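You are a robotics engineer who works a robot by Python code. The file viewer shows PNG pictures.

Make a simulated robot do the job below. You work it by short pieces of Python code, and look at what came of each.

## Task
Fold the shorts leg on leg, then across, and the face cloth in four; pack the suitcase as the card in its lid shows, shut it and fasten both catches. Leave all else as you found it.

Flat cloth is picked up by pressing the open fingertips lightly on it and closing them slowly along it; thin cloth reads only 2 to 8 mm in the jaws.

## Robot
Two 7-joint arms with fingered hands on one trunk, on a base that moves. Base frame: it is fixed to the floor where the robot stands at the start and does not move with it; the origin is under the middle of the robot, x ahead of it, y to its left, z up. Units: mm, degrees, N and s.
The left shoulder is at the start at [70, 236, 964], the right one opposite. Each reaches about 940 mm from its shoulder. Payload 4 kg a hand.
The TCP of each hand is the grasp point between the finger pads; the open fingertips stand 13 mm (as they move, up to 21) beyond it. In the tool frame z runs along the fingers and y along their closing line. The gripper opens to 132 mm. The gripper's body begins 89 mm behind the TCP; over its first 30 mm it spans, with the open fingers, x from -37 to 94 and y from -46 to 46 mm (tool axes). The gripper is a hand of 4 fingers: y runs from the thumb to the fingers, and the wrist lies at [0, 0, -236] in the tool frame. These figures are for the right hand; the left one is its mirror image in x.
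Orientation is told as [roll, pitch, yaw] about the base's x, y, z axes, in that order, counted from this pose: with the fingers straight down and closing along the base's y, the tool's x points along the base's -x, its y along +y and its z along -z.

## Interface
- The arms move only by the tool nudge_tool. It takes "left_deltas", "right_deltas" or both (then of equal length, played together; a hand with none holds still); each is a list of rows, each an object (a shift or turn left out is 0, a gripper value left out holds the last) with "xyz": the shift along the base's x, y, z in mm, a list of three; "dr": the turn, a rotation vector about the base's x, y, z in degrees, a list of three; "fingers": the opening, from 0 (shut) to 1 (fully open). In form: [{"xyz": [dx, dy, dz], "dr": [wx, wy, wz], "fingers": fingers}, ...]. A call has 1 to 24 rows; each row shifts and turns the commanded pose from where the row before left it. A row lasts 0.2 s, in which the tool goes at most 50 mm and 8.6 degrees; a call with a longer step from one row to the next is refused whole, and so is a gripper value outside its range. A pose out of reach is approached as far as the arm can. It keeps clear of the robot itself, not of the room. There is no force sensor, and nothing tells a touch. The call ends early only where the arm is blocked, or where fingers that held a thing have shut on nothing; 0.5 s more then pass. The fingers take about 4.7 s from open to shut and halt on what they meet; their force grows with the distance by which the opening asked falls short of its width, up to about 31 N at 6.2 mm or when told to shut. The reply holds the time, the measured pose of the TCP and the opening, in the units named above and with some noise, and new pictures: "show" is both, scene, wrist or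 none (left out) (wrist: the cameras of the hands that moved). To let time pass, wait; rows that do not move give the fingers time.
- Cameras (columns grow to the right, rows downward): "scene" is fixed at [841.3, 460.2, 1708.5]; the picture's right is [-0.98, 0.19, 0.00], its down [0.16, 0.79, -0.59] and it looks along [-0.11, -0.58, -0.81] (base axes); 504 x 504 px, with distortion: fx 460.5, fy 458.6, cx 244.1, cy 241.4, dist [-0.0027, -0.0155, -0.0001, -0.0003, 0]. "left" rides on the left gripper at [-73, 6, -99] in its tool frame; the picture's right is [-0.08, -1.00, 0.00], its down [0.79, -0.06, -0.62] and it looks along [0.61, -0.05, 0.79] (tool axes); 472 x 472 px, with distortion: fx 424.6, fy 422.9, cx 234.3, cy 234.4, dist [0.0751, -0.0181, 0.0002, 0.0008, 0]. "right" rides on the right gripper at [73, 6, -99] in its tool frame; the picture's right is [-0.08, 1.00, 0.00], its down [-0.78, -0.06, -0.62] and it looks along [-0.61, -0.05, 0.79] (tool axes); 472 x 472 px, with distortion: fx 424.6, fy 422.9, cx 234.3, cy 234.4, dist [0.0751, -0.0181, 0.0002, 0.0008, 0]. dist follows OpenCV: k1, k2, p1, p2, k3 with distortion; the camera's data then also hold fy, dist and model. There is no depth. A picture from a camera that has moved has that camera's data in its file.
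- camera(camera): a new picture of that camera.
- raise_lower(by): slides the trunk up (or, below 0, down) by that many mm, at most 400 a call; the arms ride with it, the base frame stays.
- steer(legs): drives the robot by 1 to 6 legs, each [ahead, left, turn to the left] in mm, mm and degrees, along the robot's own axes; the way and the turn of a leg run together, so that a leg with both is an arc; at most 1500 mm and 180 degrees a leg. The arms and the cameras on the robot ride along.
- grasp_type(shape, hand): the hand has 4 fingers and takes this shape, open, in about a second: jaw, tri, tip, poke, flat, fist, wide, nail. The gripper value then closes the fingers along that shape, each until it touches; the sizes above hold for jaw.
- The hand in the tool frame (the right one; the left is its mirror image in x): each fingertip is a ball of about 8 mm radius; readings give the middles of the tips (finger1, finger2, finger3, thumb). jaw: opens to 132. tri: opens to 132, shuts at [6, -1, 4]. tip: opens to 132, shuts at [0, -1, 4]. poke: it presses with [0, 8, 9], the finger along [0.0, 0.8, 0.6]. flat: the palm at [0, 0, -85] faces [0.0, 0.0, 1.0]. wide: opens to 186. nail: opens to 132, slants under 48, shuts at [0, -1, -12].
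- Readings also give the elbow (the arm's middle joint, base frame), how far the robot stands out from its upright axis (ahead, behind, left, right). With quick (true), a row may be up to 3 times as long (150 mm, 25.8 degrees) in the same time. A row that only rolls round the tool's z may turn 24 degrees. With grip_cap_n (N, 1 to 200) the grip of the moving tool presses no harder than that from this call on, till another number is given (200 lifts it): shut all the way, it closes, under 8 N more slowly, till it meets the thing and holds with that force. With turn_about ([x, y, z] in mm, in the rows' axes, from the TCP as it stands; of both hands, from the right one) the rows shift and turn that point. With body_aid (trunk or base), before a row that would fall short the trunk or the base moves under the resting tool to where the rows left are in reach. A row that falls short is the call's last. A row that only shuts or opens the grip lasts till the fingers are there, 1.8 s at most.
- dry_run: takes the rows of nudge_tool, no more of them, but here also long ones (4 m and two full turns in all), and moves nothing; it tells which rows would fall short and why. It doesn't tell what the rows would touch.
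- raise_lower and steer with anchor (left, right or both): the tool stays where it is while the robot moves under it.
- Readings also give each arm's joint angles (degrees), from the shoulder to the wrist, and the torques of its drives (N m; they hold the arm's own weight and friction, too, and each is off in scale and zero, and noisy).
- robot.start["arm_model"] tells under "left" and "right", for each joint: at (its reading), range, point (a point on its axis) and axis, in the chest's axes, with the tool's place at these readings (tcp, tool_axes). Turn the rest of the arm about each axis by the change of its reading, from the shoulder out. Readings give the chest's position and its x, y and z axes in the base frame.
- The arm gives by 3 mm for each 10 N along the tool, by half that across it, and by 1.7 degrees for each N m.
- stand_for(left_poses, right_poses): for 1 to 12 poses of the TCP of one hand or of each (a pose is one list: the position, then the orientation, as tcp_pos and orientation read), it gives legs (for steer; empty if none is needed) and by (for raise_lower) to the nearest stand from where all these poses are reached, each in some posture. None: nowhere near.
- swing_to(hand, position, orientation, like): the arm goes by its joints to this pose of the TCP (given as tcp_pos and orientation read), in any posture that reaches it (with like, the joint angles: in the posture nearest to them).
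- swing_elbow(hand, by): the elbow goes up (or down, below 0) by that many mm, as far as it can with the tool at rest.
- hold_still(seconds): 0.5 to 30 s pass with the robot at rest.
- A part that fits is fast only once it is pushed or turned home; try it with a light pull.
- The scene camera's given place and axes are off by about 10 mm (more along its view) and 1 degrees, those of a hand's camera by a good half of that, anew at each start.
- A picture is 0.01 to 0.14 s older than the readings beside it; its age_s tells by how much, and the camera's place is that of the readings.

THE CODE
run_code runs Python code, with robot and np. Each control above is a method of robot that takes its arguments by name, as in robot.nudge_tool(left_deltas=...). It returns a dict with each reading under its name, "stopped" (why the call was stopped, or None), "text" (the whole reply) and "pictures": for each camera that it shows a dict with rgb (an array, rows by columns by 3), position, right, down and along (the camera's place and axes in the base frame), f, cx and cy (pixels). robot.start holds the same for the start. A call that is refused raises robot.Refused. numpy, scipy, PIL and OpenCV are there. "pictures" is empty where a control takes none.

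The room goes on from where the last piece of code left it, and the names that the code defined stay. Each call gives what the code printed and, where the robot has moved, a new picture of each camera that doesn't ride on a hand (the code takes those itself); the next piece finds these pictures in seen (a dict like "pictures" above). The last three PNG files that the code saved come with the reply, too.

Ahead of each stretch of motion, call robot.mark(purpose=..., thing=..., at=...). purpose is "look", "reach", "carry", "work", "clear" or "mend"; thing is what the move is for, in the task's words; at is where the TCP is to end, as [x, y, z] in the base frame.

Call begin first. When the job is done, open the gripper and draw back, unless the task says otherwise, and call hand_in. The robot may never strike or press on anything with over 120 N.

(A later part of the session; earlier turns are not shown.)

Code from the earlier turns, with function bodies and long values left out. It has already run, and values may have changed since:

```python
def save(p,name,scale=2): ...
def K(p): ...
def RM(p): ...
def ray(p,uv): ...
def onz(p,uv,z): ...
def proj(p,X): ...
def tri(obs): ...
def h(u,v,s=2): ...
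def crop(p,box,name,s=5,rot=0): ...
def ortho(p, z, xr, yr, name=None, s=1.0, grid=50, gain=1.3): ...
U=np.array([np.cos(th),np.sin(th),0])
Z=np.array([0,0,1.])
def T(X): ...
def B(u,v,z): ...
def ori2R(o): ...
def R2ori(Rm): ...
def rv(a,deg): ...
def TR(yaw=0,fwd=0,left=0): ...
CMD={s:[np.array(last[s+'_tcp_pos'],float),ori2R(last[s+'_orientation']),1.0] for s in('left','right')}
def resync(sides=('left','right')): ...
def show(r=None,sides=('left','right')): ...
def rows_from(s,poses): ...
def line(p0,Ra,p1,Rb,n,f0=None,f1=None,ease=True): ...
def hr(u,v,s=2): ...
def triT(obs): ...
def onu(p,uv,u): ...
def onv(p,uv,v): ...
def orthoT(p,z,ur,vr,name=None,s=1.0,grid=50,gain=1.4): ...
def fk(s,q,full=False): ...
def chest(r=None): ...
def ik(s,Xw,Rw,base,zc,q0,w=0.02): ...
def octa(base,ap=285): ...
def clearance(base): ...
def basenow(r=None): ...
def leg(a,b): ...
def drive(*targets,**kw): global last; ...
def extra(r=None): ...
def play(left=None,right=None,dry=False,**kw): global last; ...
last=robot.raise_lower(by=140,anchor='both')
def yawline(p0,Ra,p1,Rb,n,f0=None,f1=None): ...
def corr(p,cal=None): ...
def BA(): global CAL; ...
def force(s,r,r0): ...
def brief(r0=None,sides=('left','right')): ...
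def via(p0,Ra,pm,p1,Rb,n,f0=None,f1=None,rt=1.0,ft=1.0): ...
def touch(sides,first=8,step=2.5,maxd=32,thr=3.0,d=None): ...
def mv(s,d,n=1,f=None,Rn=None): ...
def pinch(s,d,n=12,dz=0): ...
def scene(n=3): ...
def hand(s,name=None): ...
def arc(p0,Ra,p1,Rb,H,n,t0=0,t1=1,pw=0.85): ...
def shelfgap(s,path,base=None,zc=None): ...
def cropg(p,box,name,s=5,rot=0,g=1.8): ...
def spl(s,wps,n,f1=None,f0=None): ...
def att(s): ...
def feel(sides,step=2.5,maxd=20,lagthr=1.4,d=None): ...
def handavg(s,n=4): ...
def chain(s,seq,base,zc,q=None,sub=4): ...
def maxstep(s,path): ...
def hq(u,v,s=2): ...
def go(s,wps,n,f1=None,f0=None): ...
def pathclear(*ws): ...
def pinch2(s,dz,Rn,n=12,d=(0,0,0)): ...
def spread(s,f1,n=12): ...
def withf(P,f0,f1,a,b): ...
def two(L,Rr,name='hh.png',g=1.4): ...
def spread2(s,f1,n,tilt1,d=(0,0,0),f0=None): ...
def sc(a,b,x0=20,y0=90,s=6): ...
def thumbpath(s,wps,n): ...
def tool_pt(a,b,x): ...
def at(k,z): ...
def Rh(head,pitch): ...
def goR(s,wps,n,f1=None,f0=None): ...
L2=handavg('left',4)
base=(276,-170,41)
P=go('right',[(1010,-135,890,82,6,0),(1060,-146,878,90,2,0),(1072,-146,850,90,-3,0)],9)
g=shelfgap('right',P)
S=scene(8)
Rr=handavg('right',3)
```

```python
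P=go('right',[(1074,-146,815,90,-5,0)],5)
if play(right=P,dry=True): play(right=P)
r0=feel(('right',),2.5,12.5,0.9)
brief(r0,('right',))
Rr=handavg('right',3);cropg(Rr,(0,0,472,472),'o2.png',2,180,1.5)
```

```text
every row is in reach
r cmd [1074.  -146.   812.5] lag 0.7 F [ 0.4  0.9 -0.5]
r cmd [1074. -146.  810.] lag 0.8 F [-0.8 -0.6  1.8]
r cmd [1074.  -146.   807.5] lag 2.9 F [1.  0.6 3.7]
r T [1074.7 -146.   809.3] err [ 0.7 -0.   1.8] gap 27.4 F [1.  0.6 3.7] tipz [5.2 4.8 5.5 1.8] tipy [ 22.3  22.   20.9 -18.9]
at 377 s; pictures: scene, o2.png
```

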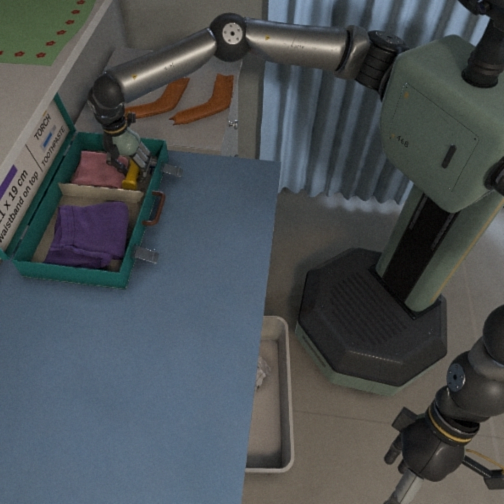

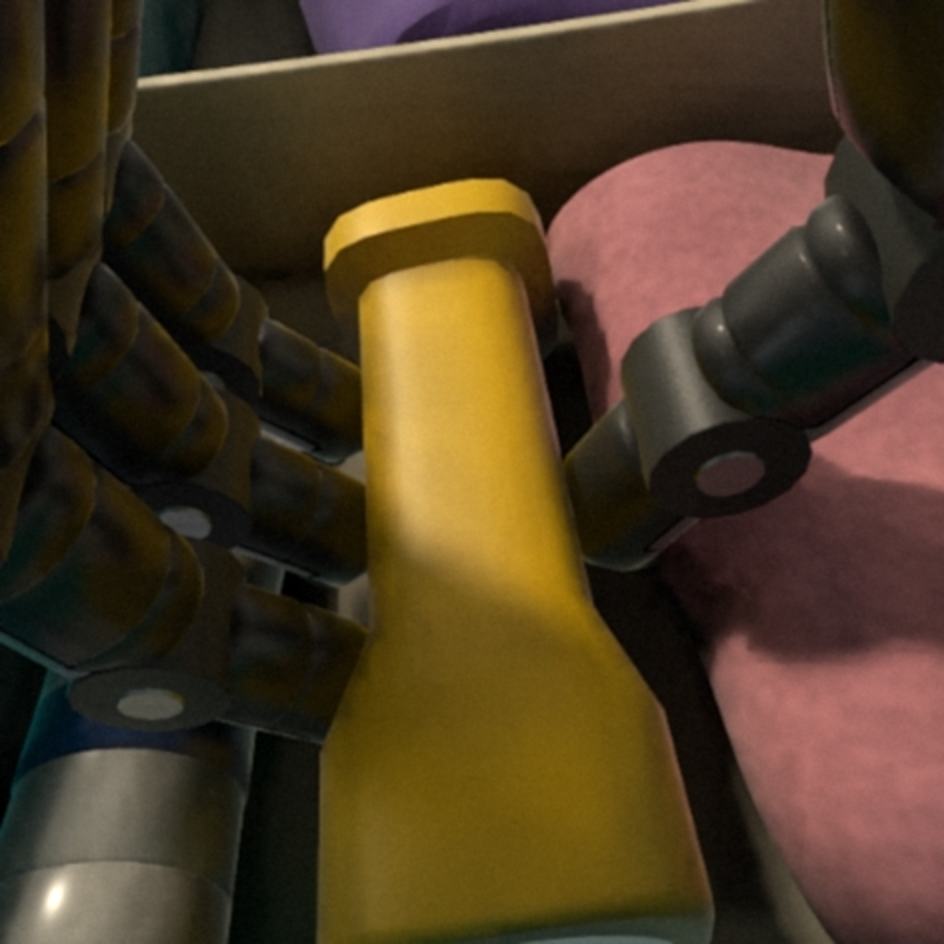

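```python
robot.mark(purpose='clear',thing='torch',at=list(B(1075,-146,900)))
p,Rm,f=CMD['right']
play(right=[(p+Z*2.5-U*0.5,Rm,0.29)]*3)
P=go('right',[(1074,-146,850,90,-2,0),(1082,-140,915,90,18,0)],8)
g=shelfgap('right',P);print(g)
if g>5 and play(right=P,dry=True): play(right=P)
S=scene(8);Rr=handavg('right',3)
cropg(Rr,(0,0,472,472),'o2.png',2,180,1.4)
cropg(S,(0,90,200,300),'o1.png',5,0,1.4)
```

```text
10
every row is in reach
at 380 s; pictures: scene, o2.png, o1.png
```

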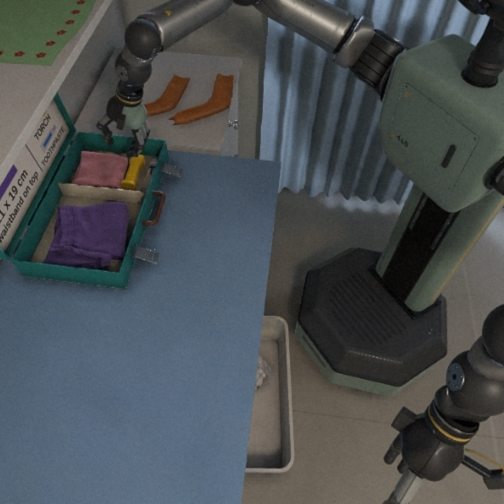

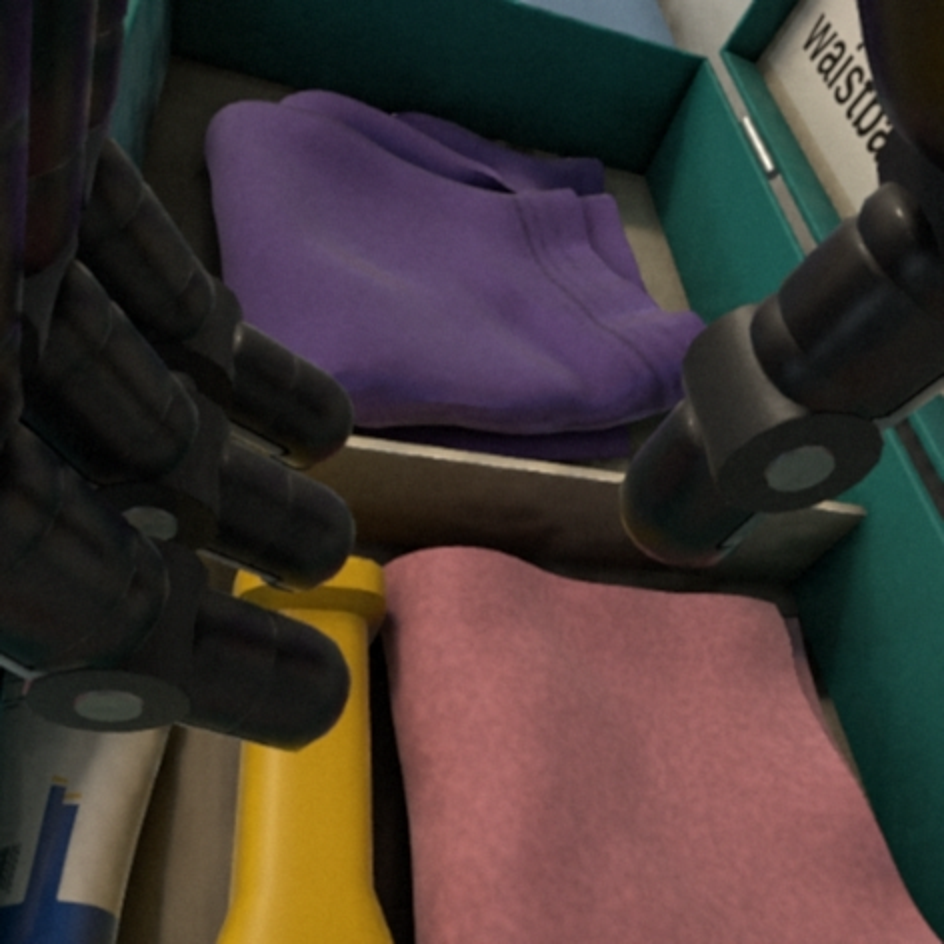

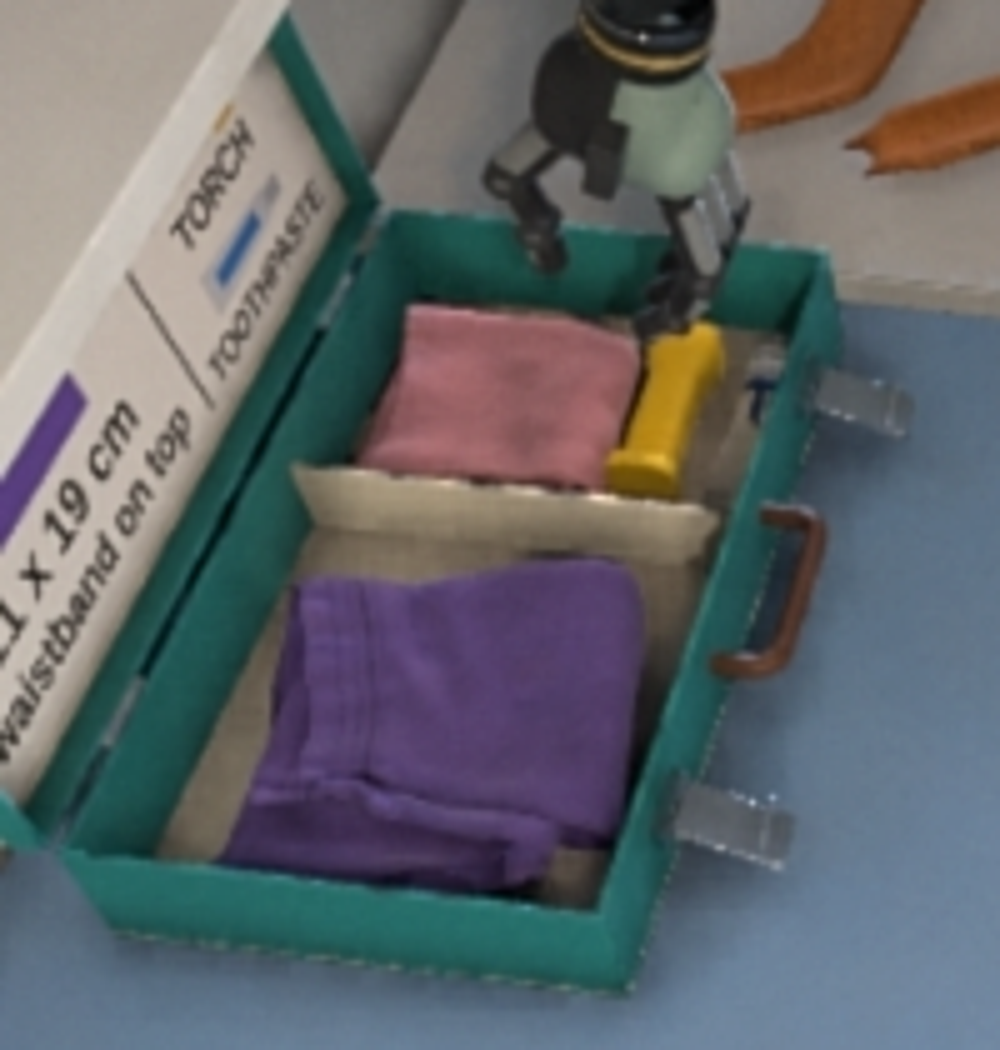

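```python
print('waist corner',triT([(Rr,hr(698,318)),(S,sc(308,583,0,90,5))]),'fold top',triT([(Rr,hr(222,110)),(S,sc(612,835,0,90,5))]))
robot.mark(purpose='reach',thing='suitcase lid',at=list(B(1292,-100,1088)))
P=go('right',[(1105,-128,950,90,45,0),(1155,-108,1030,90,70,0),(1205,-100,1088,90,80,0)],12,f1=0.36,f0=0.29)
g=shelfgap('right',P);print(g)
if g>5 and play(right=P,dry=True): play(right=P)
brief(None,('right',));print(last['right_joint angles'],T(np.array(last['right_elbow'])))
S=scene(8);Rr=handavg('right',3)
cropg(Rr,(0,0,472,472),'o2.png',2,270,1.2)
```

```text
waist corner (array([1206.1,   19.1,  832.1]), [0.1, 0.1]) fold top (array([1027.8,  127.3,  803.4]), [3.3, 3.3])
25
every row is in reach
r T [1205.3 -100.3 1087.7] err [ 0.3 -0.3 -0.3] gap 46.3 F  tipz [5.4 5.6 5.2 4.4] tipy [ 30.5  30.7  31.5 -33.6]
[122.0, 54.2, -123.1, 88.9, -46.8, -55.1, -35.7] [ 800.1 -387.6 1209.2]
at 383 s; pictures: scene, o2.png
```

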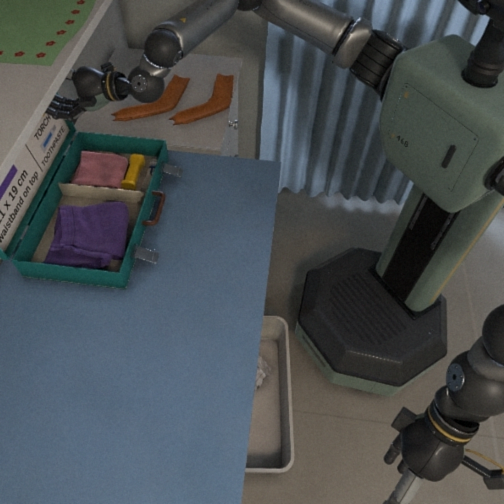

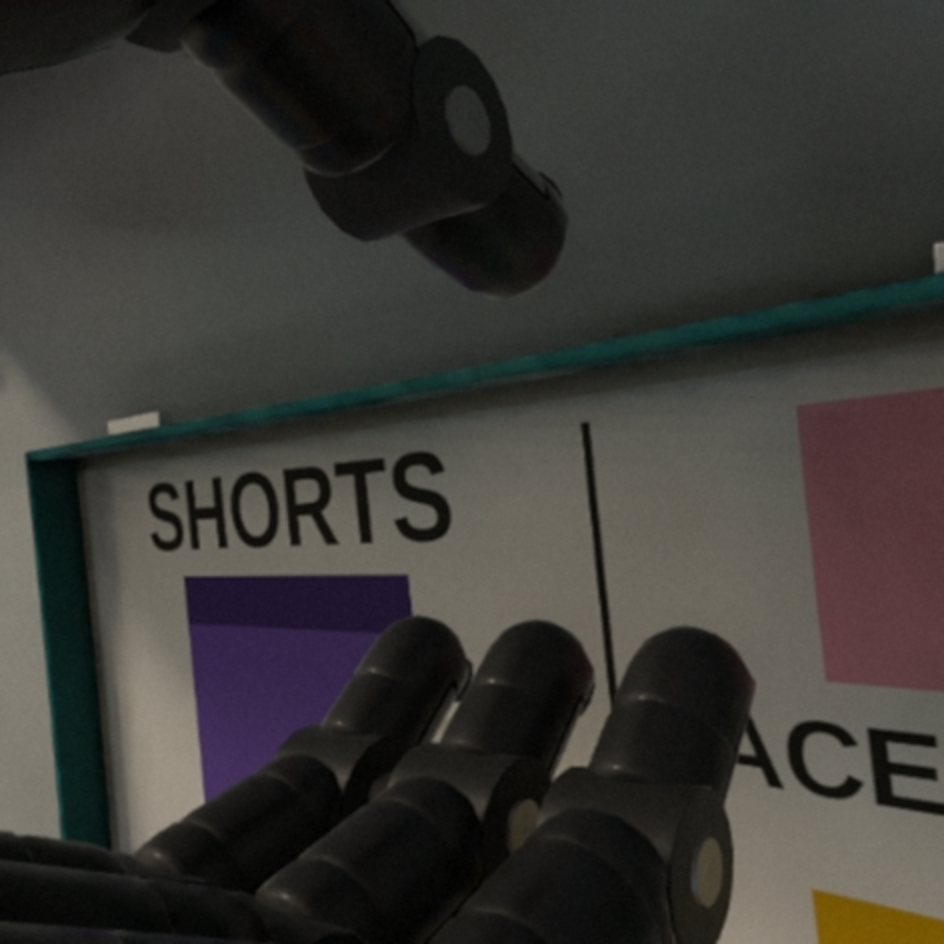

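```python
def hw(x,y,s=2): a,b=h(x,y,s);return (b,471-a)
for nm,uv,v in (('rim corner outer',(27,453),199),('rim corner inner',(31,462),196),('card corner',(77,461),196),('rim side low',(62,830),199),('card side low',(110,845),196),('lug left',(108,421),130)):
    print(nm,T(onv(Rr,hw(*uv),v)))
for uv in ((500,362),(940,273),(500,378),(940,303),(108,421),(159,411),(109,435),(936,245)): print(uv,T(onu(Rr,hw(*uv),1284)))
for uv in ((586,423),(798,407)): print('card',T(onu(Rr,hw(*uv),1300)))
```

```text
rim corner outer [1285.8  199.  1100.4]
rim corner inner [1285.1  196.  1096.5]
card corner [1304.   196.  1093.4]
rim side low [1265.9  199.   943.8]
card side low [1282.   196.   928.2]
lug left [1283.6  130.  1106.9]
(500, 362) [1284.   -48.6 1102.3]
(940, 273) [1284.  -144.2 1103.2]
(500, 378) [1284.   -47.8 1098.4]
(940, 303) [1284.  -143.7 1098. ]
(108, 421) [1284.   130.6 1107. ]
(159, 411) [1284.    97.8 1106.9]
(109, 435) [1284.   132.1 1101.8]
(936, 245) [1284.  -144.  1108.1]
card [1300.   -60.7 1083.3]
card [1300.  -113.  1081.1]
at 383 s; pictures: none, as the robot has not moved
```

```python
P=go('right',[(1250,-95,1097,90,82,0),(1287.5,-95,1098,90,82,0)],7,f1=0.2,f0=0.36)
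p,Rm,_=P[-1]
P+=line(p,Rm,p,Rm,5,0.2,0.0,ease=False)+[(p,Rm,0.0)]
g=shelfgap('right',P);print(g)
r0=last
if g>5 and play(right=P,dry=True): play(right=P,grip_cap_n=10)
brief(r0,('right',))
Rr=handavg('right',3);cropg(Rr,(0,0,472,472),'o2.png',2,270,1.4)
```

```text
32
every row is in reach
r T [1287.5  -95.2 1099.9] err [-0.  -0.2  1.9] gap 6.6 F [2.1 1.5 2.1] tipz [4.4 3.8 4.4 2.2] tipy [ 9.5  8.9  8.8 -9.5]
at 388 s; pictures: scene, o2.png
```

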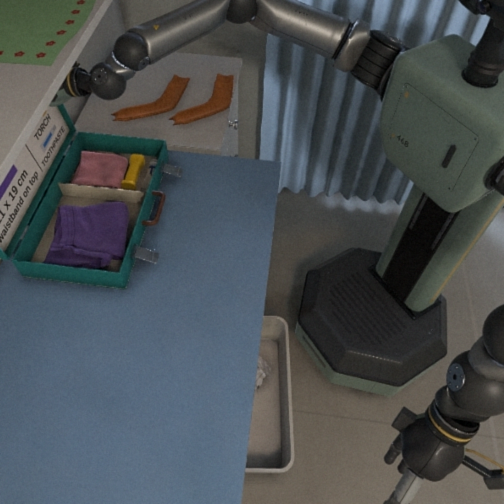

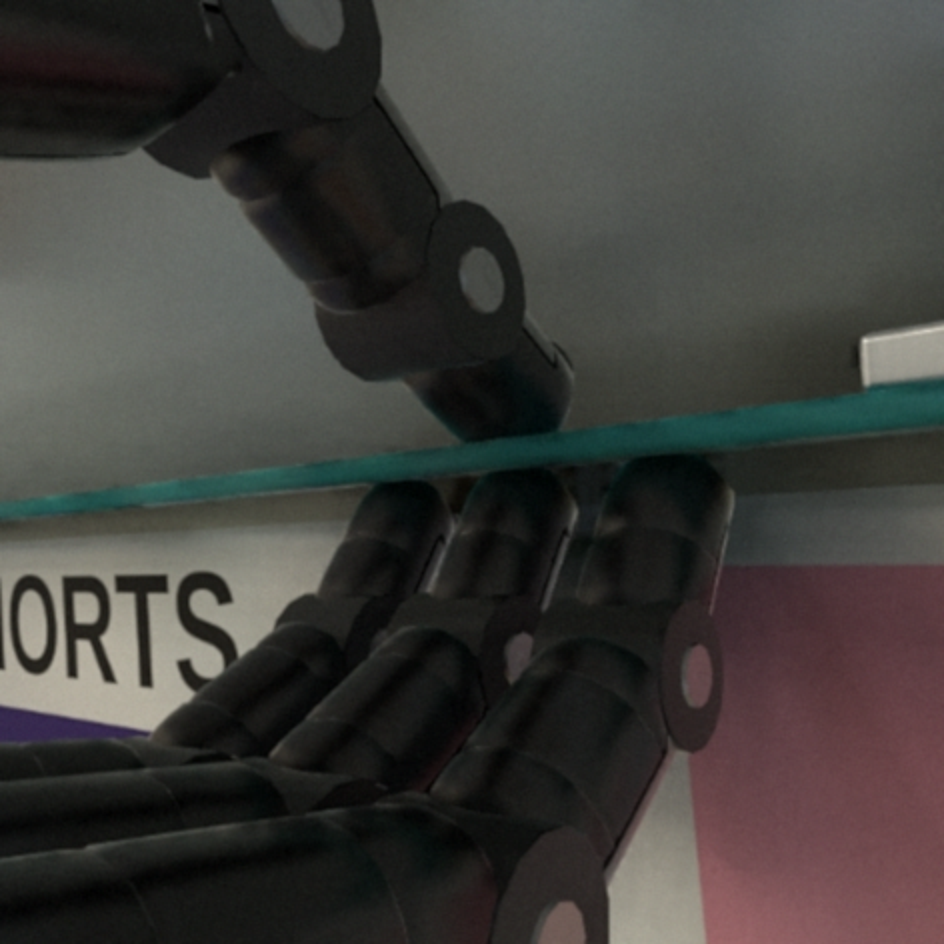

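```python
Hn=np.array([1250.,851.])
def arcpose(th,r,fwd,v,f,pt):
    "tool point pt rides at radius r, angle th (0 = shut, toward the robot)"
    Rn=TR(90,fwd,0);X=B(Hn[0]-r*np.cos(np.radians(th)),v,Hn[1]+r*np.sin(np.radians(th)))
    return (X-Rn@np.array(pt),Rn,f)
robot.mark(purpose='work',thing='suitcase lid',at=list(B(1170,-95,1090)))
n=9;P=[]
for i in range(1,n+1):
    t=i/n;t=0.5*t+0.5*(3*t*t-2*t**3)
    P.append(arcpose(99.5-27.5*t,251.5,82+6*t,-95,None,[0,0,4]))
g=shelfgap('right',P);print(g,maxstep('right',P))
r0=last
if g>5 and play(right=P,dry=True): play(right=P)
brief(r0,('right',))
S=scene(6);Rr=handavg('right',3);cropg(Rr,(0,0,472,472),'o2.png',2,270,1.4)
cropg(S,(0,40,200,300),'o1.png',4,0,1.4)
```

```text
33 (np.float64(16.7), np.float64(0.8))
every row is in reach
r T [1167.8  -95.5 1090.6] err [-0.5 -0.5  0.3] gap 5.2 F [-5.  -3.   1.2] tipz [4.9 4.2 3.8 1.4] tipy [ 8.8 10.3  9.9 -9.2]
at 390 s; pictures: scene, o2.png, o1.png
```

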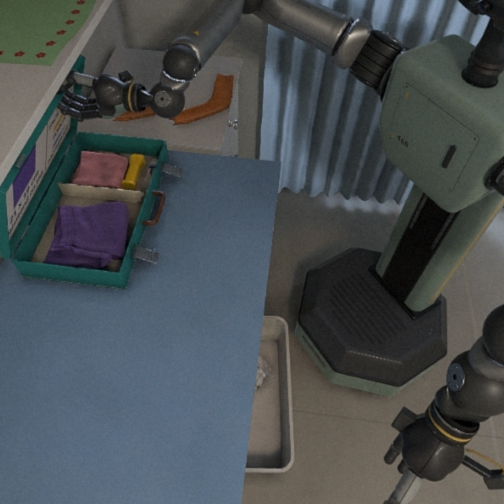

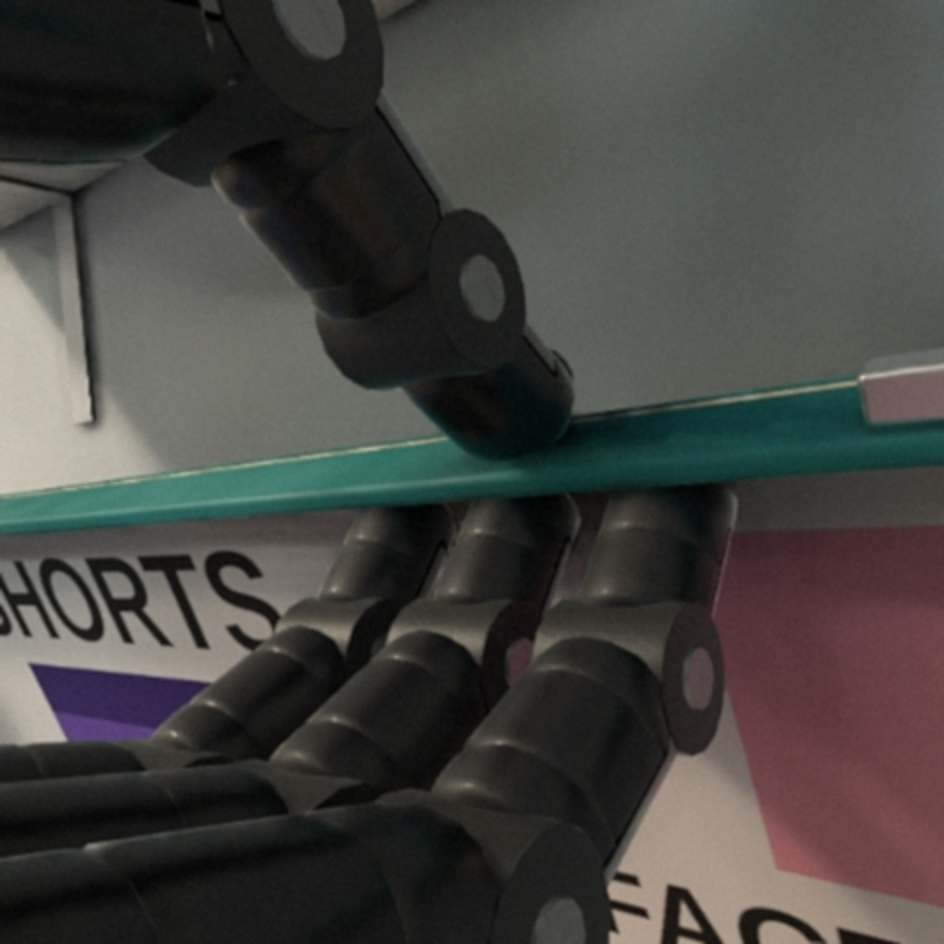

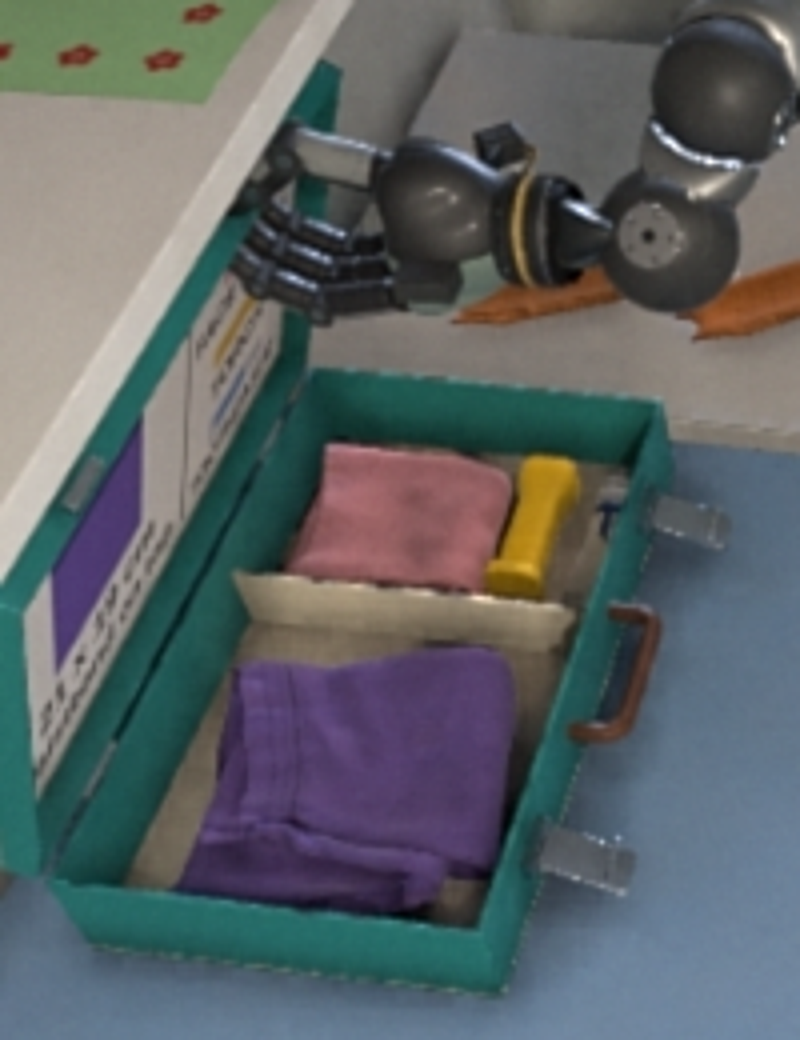

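```python
robot.mark(purpose='work',thing='suitcase lid',at=list(B(1033,-95,895)))
p,Rm,f=CMD['right'];X=T(p+Rm@np.array([0,10,4.5]));th0=np.degrees(np.arctan2(X[2]-Hn[1],Hn[0]-X[0]));r_=np.hypot(X[2]-Hn[1],Hn[0]-X[0]);print(th0,r_)
n=22;P=[]
for i in range(1,n+1):
    t=i/n;t=0.4*t+0.6*(3*t*t-2*t**3);th=th0+(5.0-th0)*t
    f=min(0.4,0.05+0.05*i);fw=np.interp(th,[5,25,50,th0],[46,62,80,88])
    P.append(arcpose(th,np.interp(i,[0,5],[r_,237]),fw,-95,f,[0,8+66*f,5]))
g=shelfgap('right',P);print(g,maxstep('right',P))
ok=play(right=P,dry=True)
```

```text
71.30131411735644 241.95005280305395
96 (np.float64(15.6), np.float64(2.8))
every row is in reach
at 390 s; pictures: scene
```

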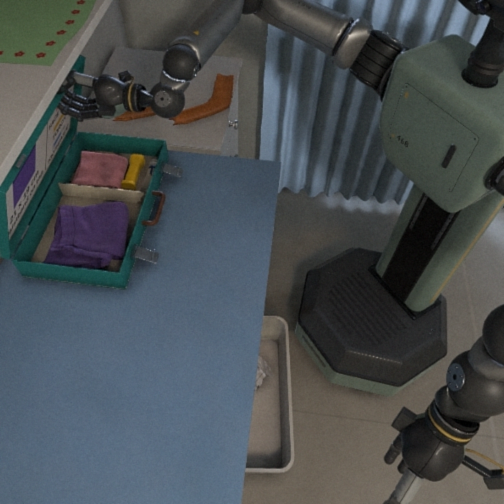

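```python
play(right=P[:10]);Prest=P[10:]
brief(r0,('right',))
S=scene(6);Rr=handavg('right',3);cropg(Rr,(0,0,472,472),'o2.png',2,270,1.4)
cropg(S,(0,40,240,300),'o1.png',4,0,1.4)
```

```text
r T [1078.3  -95.6 1042.9] err [-0.2 -0.6 -1.3] gap 54.3 F [-4.9 -3.6 -0.2] tipz [4.8 5.1 5.  3.1] tipy [ 35.3  35.   34.9 -36. ]
at 393 s; pictures: scene, o2.png, o1.png
```

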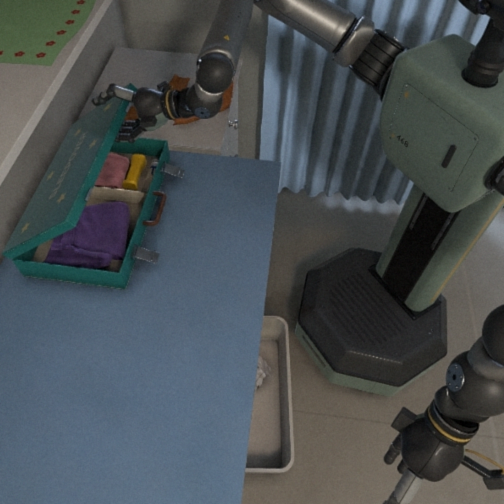

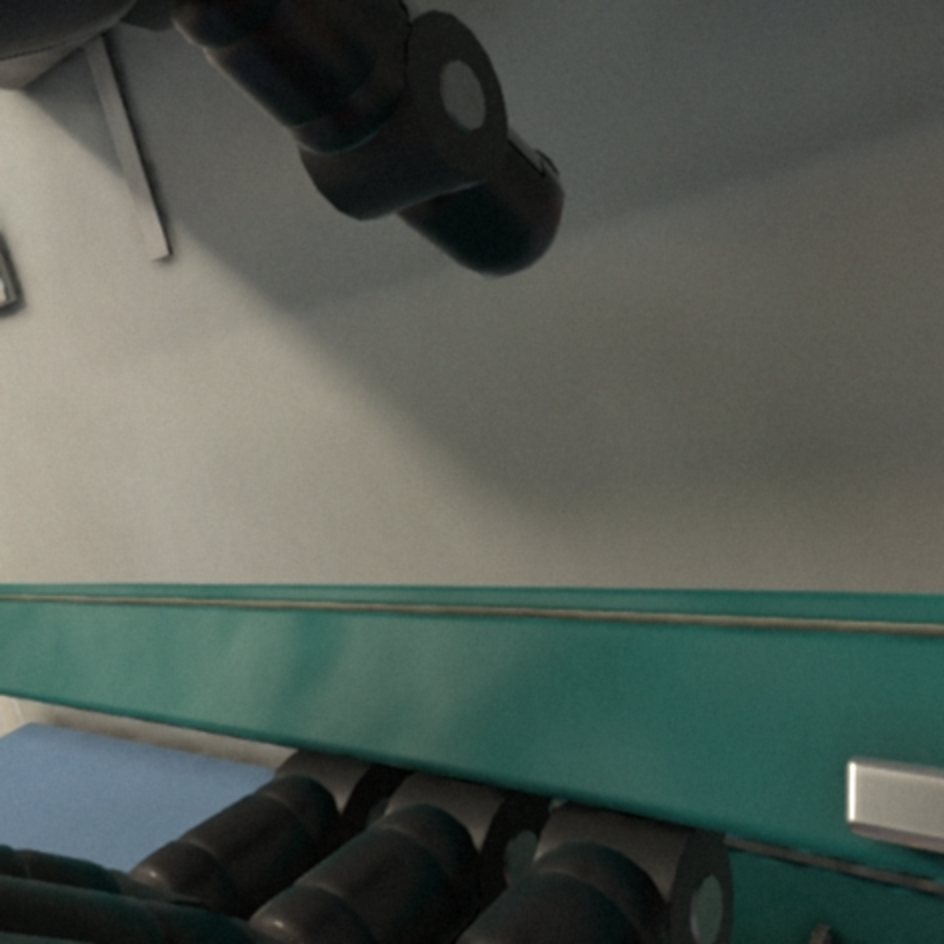

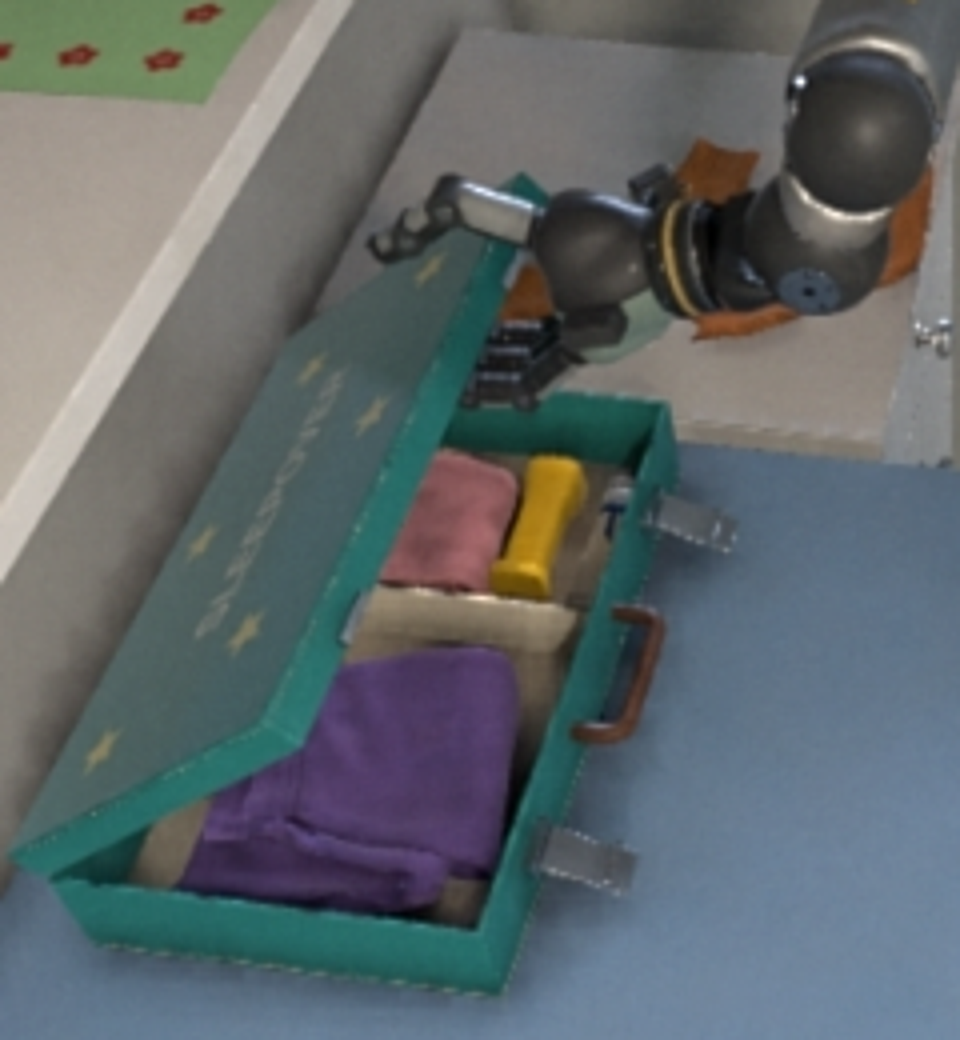

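```python
play(right=Prest)
brief(r0,('right',));print(last['right_joint angles'])
S=scene(6);Rr=handavg('right',3);cropg(Rr,(0,0,472,472),'o2.png',2,270,1.4)
cropg(S,(0,60,240,300),'o1.png',4,0,1.4)
```

```text
r T [1034.1  -95.4  899.8] err [-0.1 -0.4 -0.1] gap 54.0 F [-0.5  0.1 -1.5] tipz [4.8 5.1 5.  3.1] tipy [ 35.3  35.   34.9 -36. ]
[122.1, 49.7, -128.0, 108.3, -74.7, -31.0, 3.9]
at 396 s; pictures: scene, o2.png, o1.png
```

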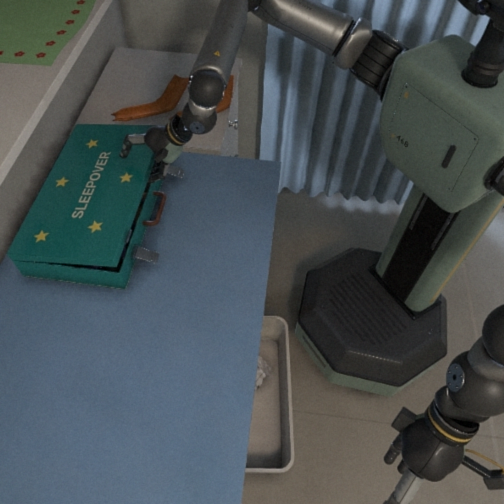

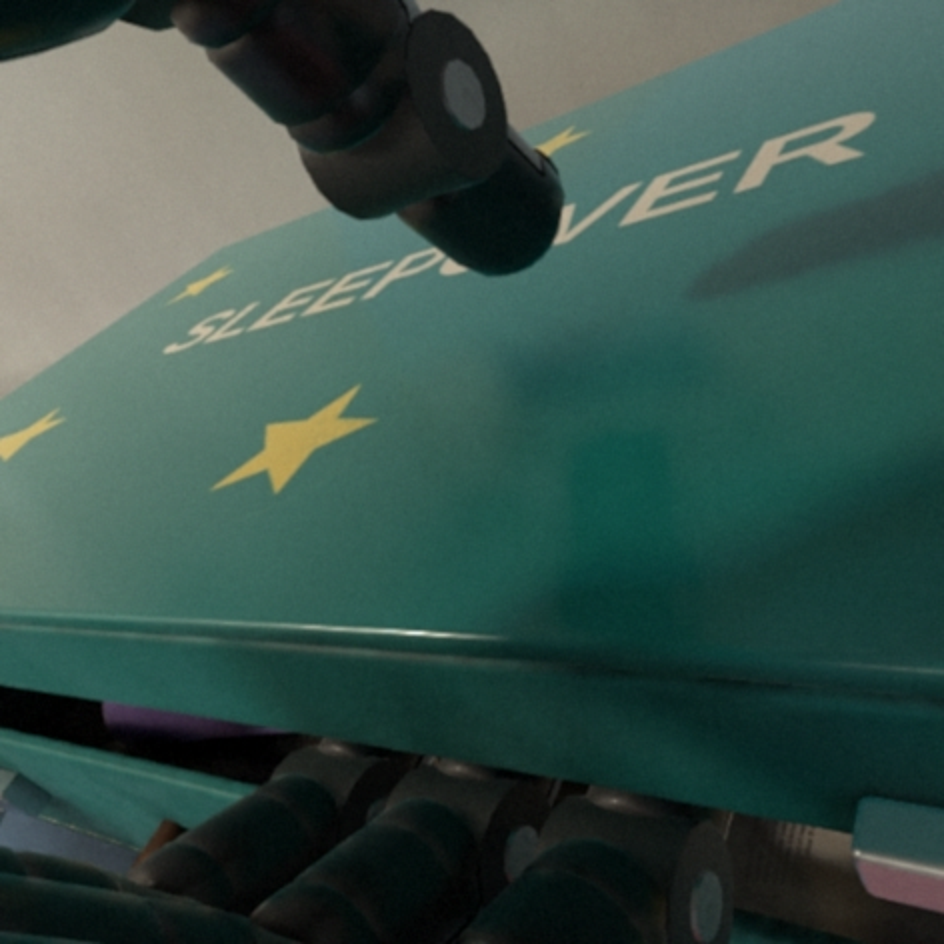

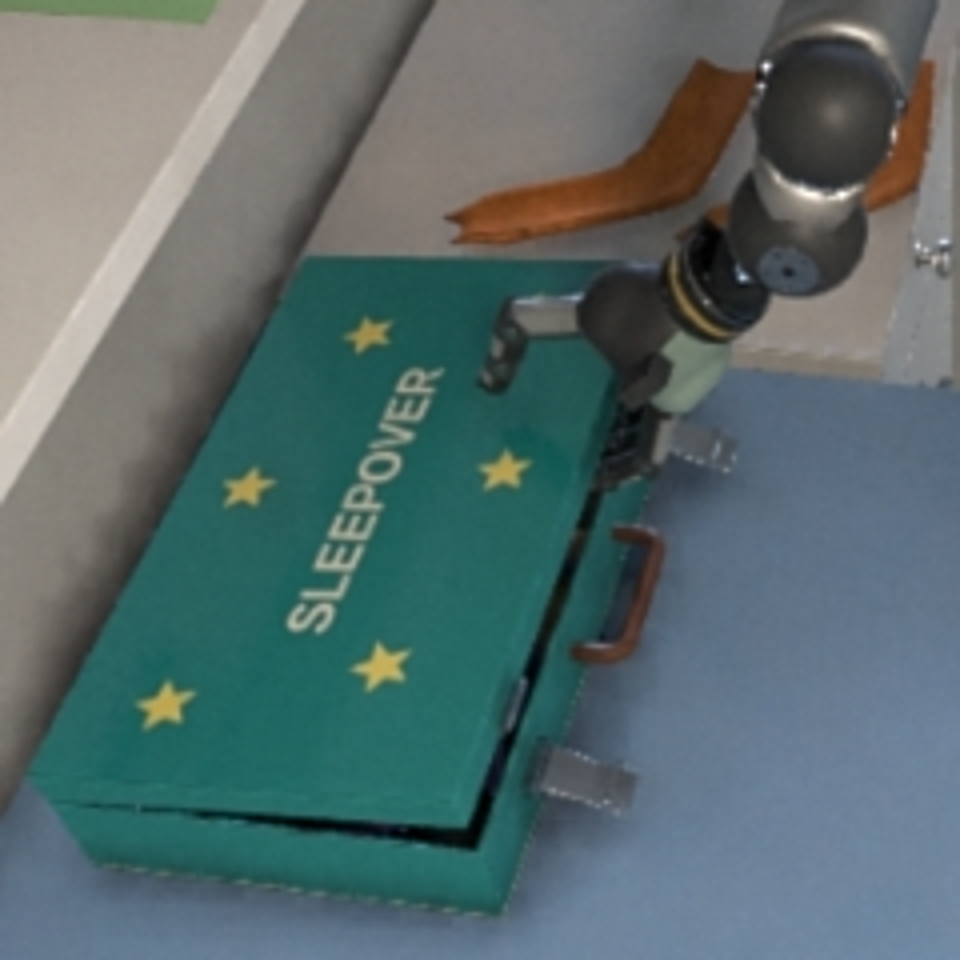

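```python
def fingerpath(s,wps,n):
    "wps: (u,v,z of the middle fingertip, yaw,fwd,left, opening); linear between"
    p,Rm,f=CMD[s];a=att(s);w0=list(T(p+Rm@np.array([0,8+66*f,5])))+list(a[3:])+[f]
    W=np.array([w0]+[list(w) for w in wps],float);out=[]
    ns=n if hasattr(n,'__len__') else [n]*len(wps)
    for k in range(len(wps)):
        for i in range(1,ns[k]+1):
            w=W[k]+(W[k+1]-W[k])*i/ns[k];Rn=TR(*w[3:6])
            out.append((B(*w[:3])-Rn@np.array([0,8+66*w[6],5]),Rn,float(w[6])))
    return out
P=fingerpath('right',[(1008,-95,863,90,44,0,0.4),(998,-95,861,90,43,0,0.4),(990,-95,857,90,43,0,0.4),(975,-95,856,90,43,0,0.4)],[2,3,3,3])
if play(right=P,dry=True): play(right=P)
brief(r0,('right',))
S=scene(8);Rr=handavg('right',3);cropg(Rr,(0,0,472,472),'o2.png',2,270,1.4)
cropg(S,(0,100,220,300),'o1.png',5,0,1.4)
```

```text
every row is in reach
r T [996.9 -94.8 883.5] err [0.1 0.2 0.4] gap 53.6 F [-1.3 -1.   1.4] tipz [4.8 7.  4.5 3.1] tipy [ 35.3  35.2  34.3 -36. ]
at 398 s; pictures: scene, o2.png, o1.png
```

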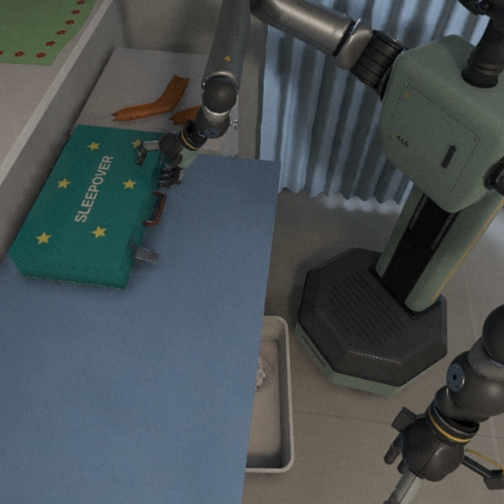

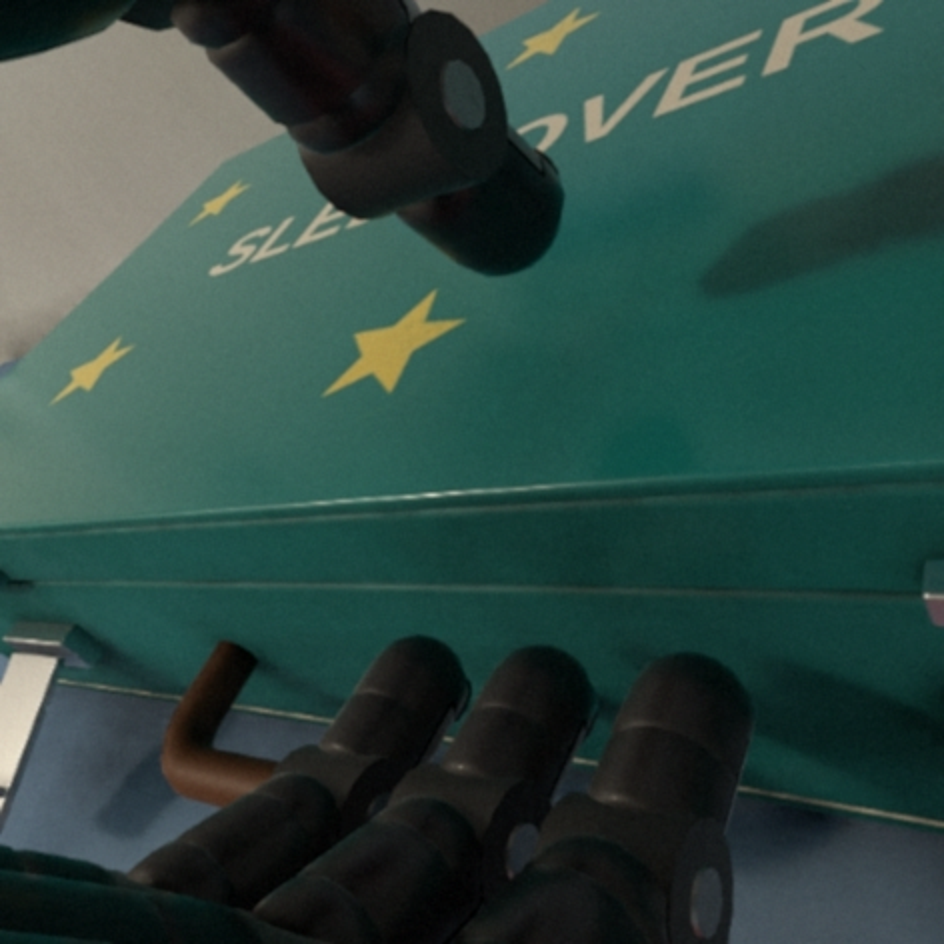

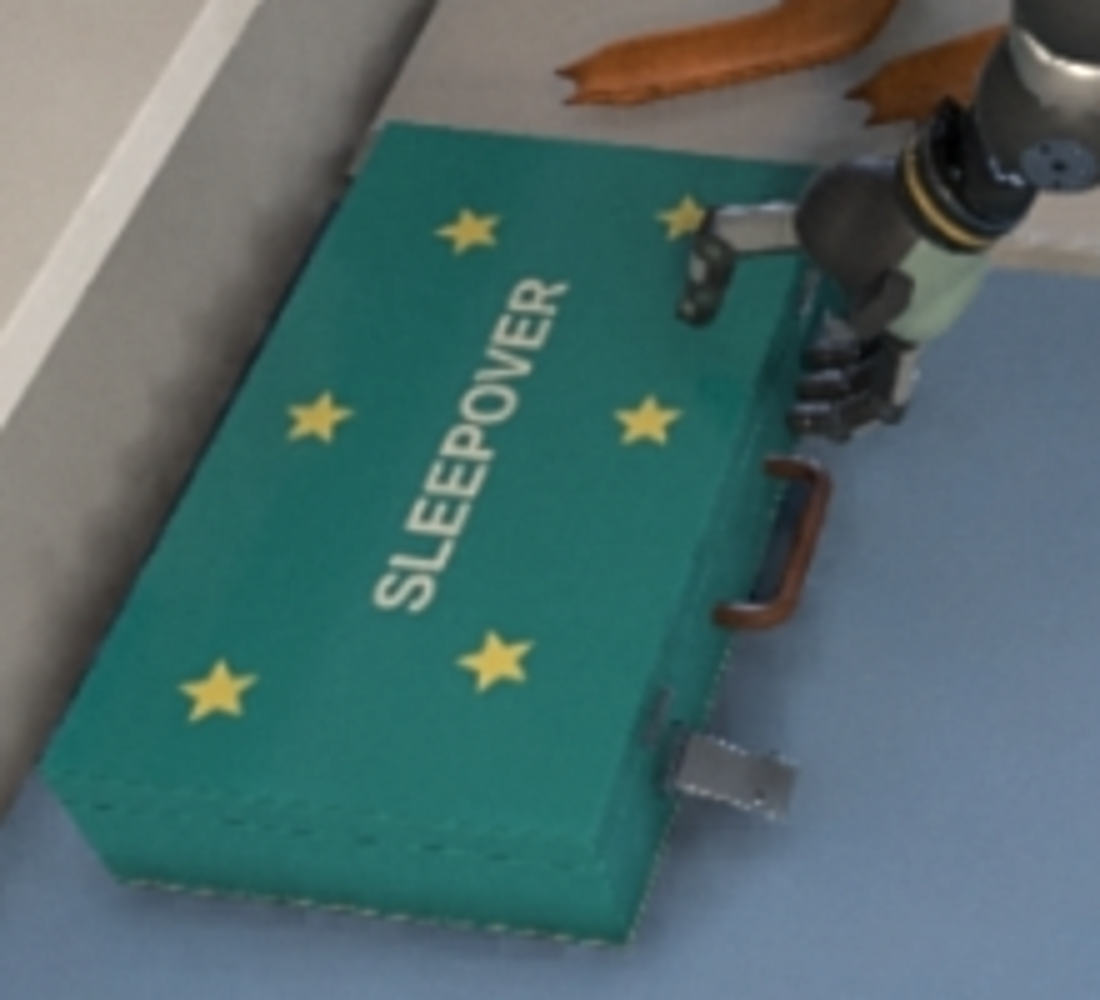

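```python
robot.mark(purpose='reach',thing='right catch',at=list(B(990,-185,845)))
P=fingerpath('right',[(945,-125,856,90,45,0,0.55),(918,-170,838,90,47,0,0.72),(912,-183,812,90,48,0,0.85)],[3,4,4])
if play(right=P,dry=True): play(right=P)
brief(None,('right',));print(last['right_joint angles'])
S=scene(8);Rr=handavg('right',4);cropg(Rr,(0,0,472,472),'o2.png',2,270,1.5)
cropg(S,(100,120,240,300),'o1.png',6,0,1.4)
```

```text
every row is in reach
r T [ 950.3 -183.6  862.6] err [-0.9 -0.6 -0.4] gap 96.9 F  tipz [5.4 5.6 5.  4.5] tipy [ 59.9  60.4  60.2 -60.9]
[126.1, 60.9, -136.2, 132.0, -83.1, -42.6, 19.4]
at 401 s; pictures: scene, o2.png, o1.png
```

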